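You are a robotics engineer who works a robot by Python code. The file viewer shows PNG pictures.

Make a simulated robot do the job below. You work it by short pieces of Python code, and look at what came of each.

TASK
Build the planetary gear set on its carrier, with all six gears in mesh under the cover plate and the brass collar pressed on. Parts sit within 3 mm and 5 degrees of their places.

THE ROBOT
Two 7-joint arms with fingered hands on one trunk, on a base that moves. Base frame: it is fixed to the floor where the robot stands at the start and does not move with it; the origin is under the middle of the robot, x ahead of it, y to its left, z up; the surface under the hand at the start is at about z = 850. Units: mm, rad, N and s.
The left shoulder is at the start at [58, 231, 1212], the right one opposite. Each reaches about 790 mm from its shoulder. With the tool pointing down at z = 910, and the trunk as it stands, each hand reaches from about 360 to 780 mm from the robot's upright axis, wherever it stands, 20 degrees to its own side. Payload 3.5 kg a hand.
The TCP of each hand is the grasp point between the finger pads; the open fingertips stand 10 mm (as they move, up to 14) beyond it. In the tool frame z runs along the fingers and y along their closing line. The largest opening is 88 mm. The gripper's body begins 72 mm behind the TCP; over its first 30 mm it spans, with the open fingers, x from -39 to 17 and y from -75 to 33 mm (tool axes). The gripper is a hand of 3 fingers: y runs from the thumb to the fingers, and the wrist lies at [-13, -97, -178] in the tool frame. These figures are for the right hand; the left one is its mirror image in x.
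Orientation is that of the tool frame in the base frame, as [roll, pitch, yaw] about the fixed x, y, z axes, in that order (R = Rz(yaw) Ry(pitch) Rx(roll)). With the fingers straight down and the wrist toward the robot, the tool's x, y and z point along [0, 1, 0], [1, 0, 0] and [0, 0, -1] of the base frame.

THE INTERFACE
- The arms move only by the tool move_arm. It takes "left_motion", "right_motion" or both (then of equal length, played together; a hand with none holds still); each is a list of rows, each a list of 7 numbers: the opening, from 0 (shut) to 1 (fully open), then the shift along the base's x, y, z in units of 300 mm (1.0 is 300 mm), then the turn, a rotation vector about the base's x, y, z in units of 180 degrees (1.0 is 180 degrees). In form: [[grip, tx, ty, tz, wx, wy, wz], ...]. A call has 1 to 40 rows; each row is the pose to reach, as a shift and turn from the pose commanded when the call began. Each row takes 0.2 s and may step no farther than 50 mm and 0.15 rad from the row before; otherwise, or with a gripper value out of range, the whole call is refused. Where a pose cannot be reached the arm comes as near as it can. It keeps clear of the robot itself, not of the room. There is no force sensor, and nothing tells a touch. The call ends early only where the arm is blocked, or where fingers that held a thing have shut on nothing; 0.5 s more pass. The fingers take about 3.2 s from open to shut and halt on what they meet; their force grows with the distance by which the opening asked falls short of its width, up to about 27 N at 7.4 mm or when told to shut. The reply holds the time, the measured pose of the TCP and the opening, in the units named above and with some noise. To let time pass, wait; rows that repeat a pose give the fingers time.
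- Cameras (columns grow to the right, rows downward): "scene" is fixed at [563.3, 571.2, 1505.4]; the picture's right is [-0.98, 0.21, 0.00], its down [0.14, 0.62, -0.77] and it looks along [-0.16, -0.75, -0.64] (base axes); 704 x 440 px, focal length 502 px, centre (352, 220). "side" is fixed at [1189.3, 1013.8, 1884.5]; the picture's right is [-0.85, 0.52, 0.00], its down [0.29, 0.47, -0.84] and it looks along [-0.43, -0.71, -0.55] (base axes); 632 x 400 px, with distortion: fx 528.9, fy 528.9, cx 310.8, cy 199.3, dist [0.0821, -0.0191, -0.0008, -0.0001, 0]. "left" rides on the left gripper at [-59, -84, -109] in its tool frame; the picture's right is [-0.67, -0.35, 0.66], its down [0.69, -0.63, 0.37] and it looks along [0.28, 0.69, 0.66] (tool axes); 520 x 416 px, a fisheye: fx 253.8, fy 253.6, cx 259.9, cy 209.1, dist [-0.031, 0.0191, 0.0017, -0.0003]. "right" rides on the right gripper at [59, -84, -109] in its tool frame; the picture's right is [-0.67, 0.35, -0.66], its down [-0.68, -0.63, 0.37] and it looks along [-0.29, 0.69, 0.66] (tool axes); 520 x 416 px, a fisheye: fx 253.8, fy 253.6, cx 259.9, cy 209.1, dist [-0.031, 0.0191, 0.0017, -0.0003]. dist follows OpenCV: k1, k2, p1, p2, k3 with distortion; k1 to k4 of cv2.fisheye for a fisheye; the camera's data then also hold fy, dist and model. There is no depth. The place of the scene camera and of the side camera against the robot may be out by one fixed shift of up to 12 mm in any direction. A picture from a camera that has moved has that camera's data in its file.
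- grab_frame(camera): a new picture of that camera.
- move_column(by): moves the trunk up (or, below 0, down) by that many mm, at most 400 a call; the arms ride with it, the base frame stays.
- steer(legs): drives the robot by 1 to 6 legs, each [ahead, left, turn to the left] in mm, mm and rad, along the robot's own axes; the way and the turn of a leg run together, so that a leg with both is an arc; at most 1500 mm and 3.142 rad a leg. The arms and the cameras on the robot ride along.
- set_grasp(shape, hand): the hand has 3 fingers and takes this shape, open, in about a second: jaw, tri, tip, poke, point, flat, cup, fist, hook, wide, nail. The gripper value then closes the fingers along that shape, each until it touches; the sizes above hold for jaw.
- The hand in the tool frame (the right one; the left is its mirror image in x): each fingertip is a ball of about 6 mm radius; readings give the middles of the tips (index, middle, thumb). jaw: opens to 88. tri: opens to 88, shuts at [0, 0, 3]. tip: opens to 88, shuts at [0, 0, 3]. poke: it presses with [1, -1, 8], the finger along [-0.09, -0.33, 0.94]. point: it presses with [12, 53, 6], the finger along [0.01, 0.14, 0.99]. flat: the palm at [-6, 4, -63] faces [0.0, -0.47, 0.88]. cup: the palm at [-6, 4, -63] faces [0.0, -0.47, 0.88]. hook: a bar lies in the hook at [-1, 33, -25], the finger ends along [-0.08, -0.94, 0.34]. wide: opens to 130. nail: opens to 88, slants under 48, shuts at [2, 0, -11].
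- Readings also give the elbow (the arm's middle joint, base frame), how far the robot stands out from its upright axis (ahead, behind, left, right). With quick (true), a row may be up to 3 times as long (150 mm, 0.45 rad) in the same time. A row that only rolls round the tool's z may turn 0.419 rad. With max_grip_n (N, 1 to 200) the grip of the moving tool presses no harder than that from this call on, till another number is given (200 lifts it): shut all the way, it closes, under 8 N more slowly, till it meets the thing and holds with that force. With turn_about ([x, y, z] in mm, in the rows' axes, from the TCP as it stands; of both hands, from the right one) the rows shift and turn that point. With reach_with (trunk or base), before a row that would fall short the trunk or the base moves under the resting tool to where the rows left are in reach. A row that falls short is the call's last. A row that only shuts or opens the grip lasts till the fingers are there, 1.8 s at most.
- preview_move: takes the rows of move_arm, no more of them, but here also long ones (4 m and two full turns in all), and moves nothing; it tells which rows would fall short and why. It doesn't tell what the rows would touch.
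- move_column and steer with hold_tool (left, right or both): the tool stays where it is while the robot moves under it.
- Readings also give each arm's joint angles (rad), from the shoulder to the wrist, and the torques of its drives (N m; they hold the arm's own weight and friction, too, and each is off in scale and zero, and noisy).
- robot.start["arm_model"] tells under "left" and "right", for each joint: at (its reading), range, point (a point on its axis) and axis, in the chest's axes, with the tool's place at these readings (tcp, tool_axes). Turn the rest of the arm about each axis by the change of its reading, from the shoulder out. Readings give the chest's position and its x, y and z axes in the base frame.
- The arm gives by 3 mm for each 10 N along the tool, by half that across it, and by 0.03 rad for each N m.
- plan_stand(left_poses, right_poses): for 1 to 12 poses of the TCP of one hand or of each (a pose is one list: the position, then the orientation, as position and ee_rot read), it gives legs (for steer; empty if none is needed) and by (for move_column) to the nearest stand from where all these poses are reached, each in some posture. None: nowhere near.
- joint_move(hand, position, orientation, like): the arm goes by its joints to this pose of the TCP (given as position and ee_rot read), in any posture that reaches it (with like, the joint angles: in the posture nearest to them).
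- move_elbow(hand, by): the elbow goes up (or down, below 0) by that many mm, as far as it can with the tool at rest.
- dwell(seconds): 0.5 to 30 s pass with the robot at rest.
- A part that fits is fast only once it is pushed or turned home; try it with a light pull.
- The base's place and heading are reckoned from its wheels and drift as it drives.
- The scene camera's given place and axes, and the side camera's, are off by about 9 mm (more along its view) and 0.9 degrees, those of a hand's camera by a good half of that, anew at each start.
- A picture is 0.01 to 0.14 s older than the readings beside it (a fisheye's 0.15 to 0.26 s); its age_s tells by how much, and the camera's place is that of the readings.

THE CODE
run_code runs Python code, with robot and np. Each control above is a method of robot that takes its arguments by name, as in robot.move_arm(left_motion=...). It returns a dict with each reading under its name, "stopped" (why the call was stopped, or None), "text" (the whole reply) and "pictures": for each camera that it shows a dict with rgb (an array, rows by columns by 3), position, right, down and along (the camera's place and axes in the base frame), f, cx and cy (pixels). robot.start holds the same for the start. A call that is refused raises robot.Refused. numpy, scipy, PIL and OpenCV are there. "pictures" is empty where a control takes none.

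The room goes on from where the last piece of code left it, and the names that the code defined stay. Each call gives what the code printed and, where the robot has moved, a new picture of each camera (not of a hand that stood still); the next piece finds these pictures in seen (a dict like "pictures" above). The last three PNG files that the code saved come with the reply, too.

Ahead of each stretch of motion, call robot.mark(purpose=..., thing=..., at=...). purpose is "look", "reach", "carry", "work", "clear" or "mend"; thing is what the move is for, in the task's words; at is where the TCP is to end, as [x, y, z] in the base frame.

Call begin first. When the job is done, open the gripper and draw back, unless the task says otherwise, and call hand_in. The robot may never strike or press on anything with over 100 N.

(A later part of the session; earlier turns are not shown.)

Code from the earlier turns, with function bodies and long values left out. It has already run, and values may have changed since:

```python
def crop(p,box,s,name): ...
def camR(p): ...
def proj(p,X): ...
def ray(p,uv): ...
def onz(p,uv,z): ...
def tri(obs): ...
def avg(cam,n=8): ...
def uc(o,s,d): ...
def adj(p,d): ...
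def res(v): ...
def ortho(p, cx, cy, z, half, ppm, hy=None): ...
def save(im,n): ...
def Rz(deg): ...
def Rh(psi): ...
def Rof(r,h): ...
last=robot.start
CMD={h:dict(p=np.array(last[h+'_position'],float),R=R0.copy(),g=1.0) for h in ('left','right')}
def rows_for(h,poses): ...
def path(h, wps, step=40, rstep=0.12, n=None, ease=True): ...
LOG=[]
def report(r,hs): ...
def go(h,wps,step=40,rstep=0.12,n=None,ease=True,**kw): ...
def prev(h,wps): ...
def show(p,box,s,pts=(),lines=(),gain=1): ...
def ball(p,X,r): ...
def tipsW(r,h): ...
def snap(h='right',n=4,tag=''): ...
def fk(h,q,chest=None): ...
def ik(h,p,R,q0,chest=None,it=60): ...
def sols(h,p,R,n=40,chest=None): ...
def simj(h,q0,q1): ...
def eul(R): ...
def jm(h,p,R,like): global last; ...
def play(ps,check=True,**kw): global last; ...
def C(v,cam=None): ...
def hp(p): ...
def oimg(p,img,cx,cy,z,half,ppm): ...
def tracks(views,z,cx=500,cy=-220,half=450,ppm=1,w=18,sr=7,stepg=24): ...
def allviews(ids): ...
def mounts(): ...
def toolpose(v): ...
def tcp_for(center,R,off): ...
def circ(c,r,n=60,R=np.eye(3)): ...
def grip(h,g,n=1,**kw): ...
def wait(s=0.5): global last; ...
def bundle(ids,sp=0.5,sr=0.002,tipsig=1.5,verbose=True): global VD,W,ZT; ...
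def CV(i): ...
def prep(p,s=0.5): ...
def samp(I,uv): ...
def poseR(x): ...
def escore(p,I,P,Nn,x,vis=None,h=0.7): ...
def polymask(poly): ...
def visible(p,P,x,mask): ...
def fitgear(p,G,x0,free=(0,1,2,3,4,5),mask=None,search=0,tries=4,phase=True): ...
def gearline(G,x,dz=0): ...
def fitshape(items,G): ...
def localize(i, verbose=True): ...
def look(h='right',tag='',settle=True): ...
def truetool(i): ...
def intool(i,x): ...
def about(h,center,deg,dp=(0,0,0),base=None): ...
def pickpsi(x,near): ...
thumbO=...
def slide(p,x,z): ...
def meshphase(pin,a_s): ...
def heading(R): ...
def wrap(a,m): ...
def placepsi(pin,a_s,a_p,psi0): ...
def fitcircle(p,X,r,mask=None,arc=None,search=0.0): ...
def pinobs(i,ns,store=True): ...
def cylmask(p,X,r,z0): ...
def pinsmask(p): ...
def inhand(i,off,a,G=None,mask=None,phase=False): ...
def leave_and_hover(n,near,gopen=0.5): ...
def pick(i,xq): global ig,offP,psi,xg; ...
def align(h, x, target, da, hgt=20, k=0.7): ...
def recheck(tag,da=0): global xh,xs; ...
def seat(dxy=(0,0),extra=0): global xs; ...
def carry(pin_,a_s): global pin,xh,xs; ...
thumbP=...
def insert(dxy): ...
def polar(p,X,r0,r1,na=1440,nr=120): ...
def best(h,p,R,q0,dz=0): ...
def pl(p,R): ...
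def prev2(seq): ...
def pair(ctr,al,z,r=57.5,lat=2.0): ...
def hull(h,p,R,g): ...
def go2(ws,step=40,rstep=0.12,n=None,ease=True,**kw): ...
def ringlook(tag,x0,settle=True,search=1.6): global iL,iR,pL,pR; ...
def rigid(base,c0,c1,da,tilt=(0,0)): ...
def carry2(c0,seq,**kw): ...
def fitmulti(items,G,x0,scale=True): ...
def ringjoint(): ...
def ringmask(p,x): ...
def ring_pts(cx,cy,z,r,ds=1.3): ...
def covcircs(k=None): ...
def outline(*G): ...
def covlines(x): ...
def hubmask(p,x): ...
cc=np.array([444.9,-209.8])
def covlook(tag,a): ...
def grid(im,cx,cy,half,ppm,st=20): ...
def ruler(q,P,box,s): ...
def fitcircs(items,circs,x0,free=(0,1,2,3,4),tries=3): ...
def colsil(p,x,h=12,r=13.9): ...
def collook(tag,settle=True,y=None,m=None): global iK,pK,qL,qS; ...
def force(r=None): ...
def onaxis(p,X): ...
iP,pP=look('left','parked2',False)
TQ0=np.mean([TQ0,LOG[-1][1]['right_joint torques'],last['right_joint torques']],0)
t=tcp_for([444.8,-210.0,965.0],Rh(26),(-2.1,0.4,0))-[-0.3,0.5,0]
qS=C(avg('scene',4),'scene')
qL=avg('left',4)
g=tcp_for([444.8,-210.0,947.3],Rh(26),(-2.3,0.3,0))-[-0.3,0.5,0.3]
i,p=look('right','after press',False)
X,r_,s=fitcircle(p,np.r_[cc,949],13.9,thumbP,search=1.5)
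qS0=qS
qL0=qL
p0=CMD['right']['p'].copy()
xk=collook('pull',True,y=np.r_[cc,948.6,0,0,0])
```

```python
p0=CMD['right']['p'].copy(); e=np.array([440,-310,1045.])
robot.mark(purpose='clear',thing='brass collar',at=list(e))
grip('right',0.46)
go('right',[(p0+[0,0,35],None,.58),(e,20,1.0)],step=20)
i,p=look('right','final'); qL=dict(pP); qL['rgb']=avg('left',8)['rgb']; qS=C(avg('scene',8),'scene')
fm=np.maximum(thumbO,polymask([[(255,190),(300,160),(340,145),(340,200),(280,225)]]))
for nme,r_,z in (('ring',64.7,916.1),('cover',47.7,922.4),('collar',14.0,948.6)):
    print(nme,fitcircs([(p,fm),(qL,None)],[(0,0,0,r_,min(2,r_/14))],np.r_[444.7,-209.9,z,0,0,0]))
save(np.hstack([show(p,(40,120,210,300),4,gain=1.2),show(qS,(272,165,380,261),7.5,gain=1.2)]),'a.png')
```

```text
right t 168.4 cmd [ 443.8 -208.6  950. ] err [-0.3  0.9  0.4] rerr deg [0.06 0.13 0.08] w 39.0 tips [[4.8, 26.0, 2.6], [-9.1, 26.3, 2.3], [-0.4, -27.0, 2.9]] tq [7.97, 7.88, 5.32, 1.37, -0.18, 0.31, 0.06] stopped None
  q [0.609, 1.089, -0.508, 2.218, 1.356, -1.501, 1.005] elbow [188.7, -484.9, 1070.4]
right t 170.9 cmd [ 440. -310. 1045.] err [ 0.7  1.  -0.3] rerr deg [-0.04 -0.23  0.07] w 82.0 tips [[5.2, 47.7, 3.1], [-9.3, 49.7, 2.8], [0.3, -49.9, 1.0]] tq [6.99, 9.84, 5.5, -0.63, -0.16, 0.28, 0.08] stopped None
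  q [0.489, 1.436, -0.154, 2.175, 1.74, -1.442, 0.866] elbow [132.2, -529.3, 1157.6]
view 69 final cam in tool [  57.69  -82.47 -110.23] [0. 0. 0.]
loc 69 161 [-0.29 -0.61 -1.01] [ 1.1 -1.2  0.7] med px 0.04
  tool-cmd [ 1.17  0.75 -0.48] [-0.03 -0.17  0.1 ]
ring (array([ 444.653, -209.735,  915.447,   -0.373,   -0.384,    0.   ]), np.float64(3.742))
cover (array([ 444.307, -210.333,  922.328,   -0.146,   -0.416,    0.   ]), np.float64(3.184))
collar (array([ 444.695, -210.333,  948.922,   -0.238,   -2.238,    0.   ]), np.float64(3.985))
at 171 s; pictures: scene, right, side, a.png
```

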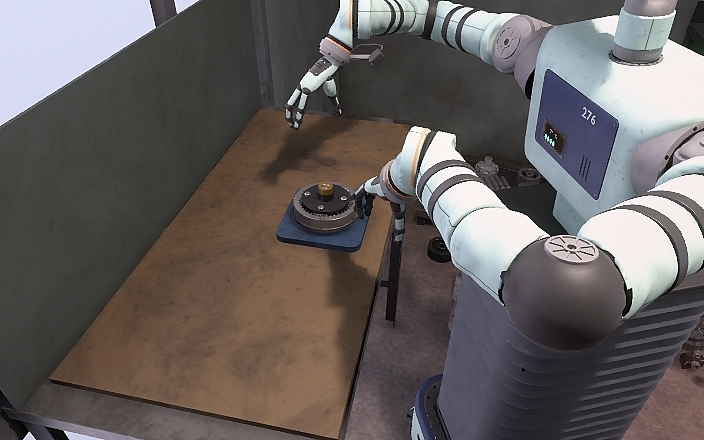

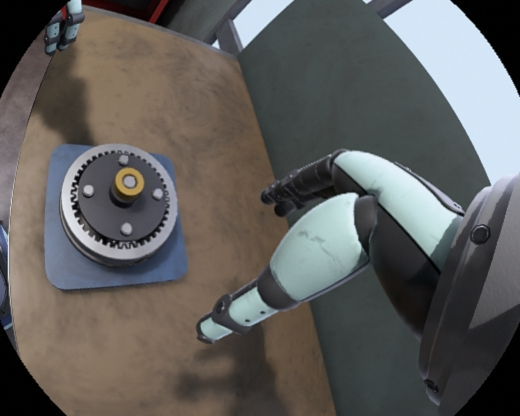

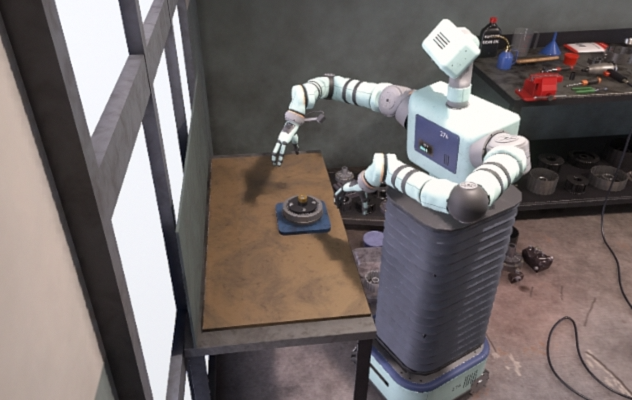

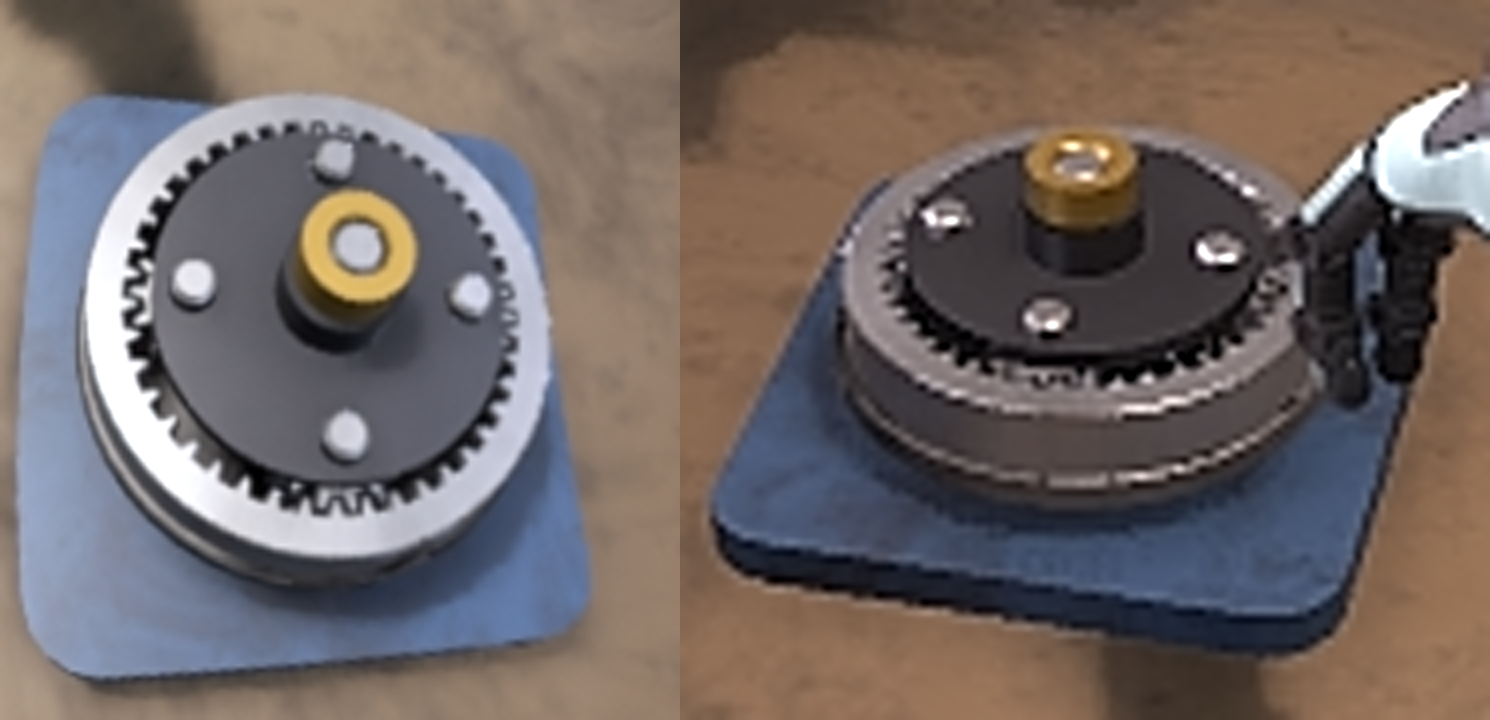

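Request:
hand_in()

```text
Handed in.
```

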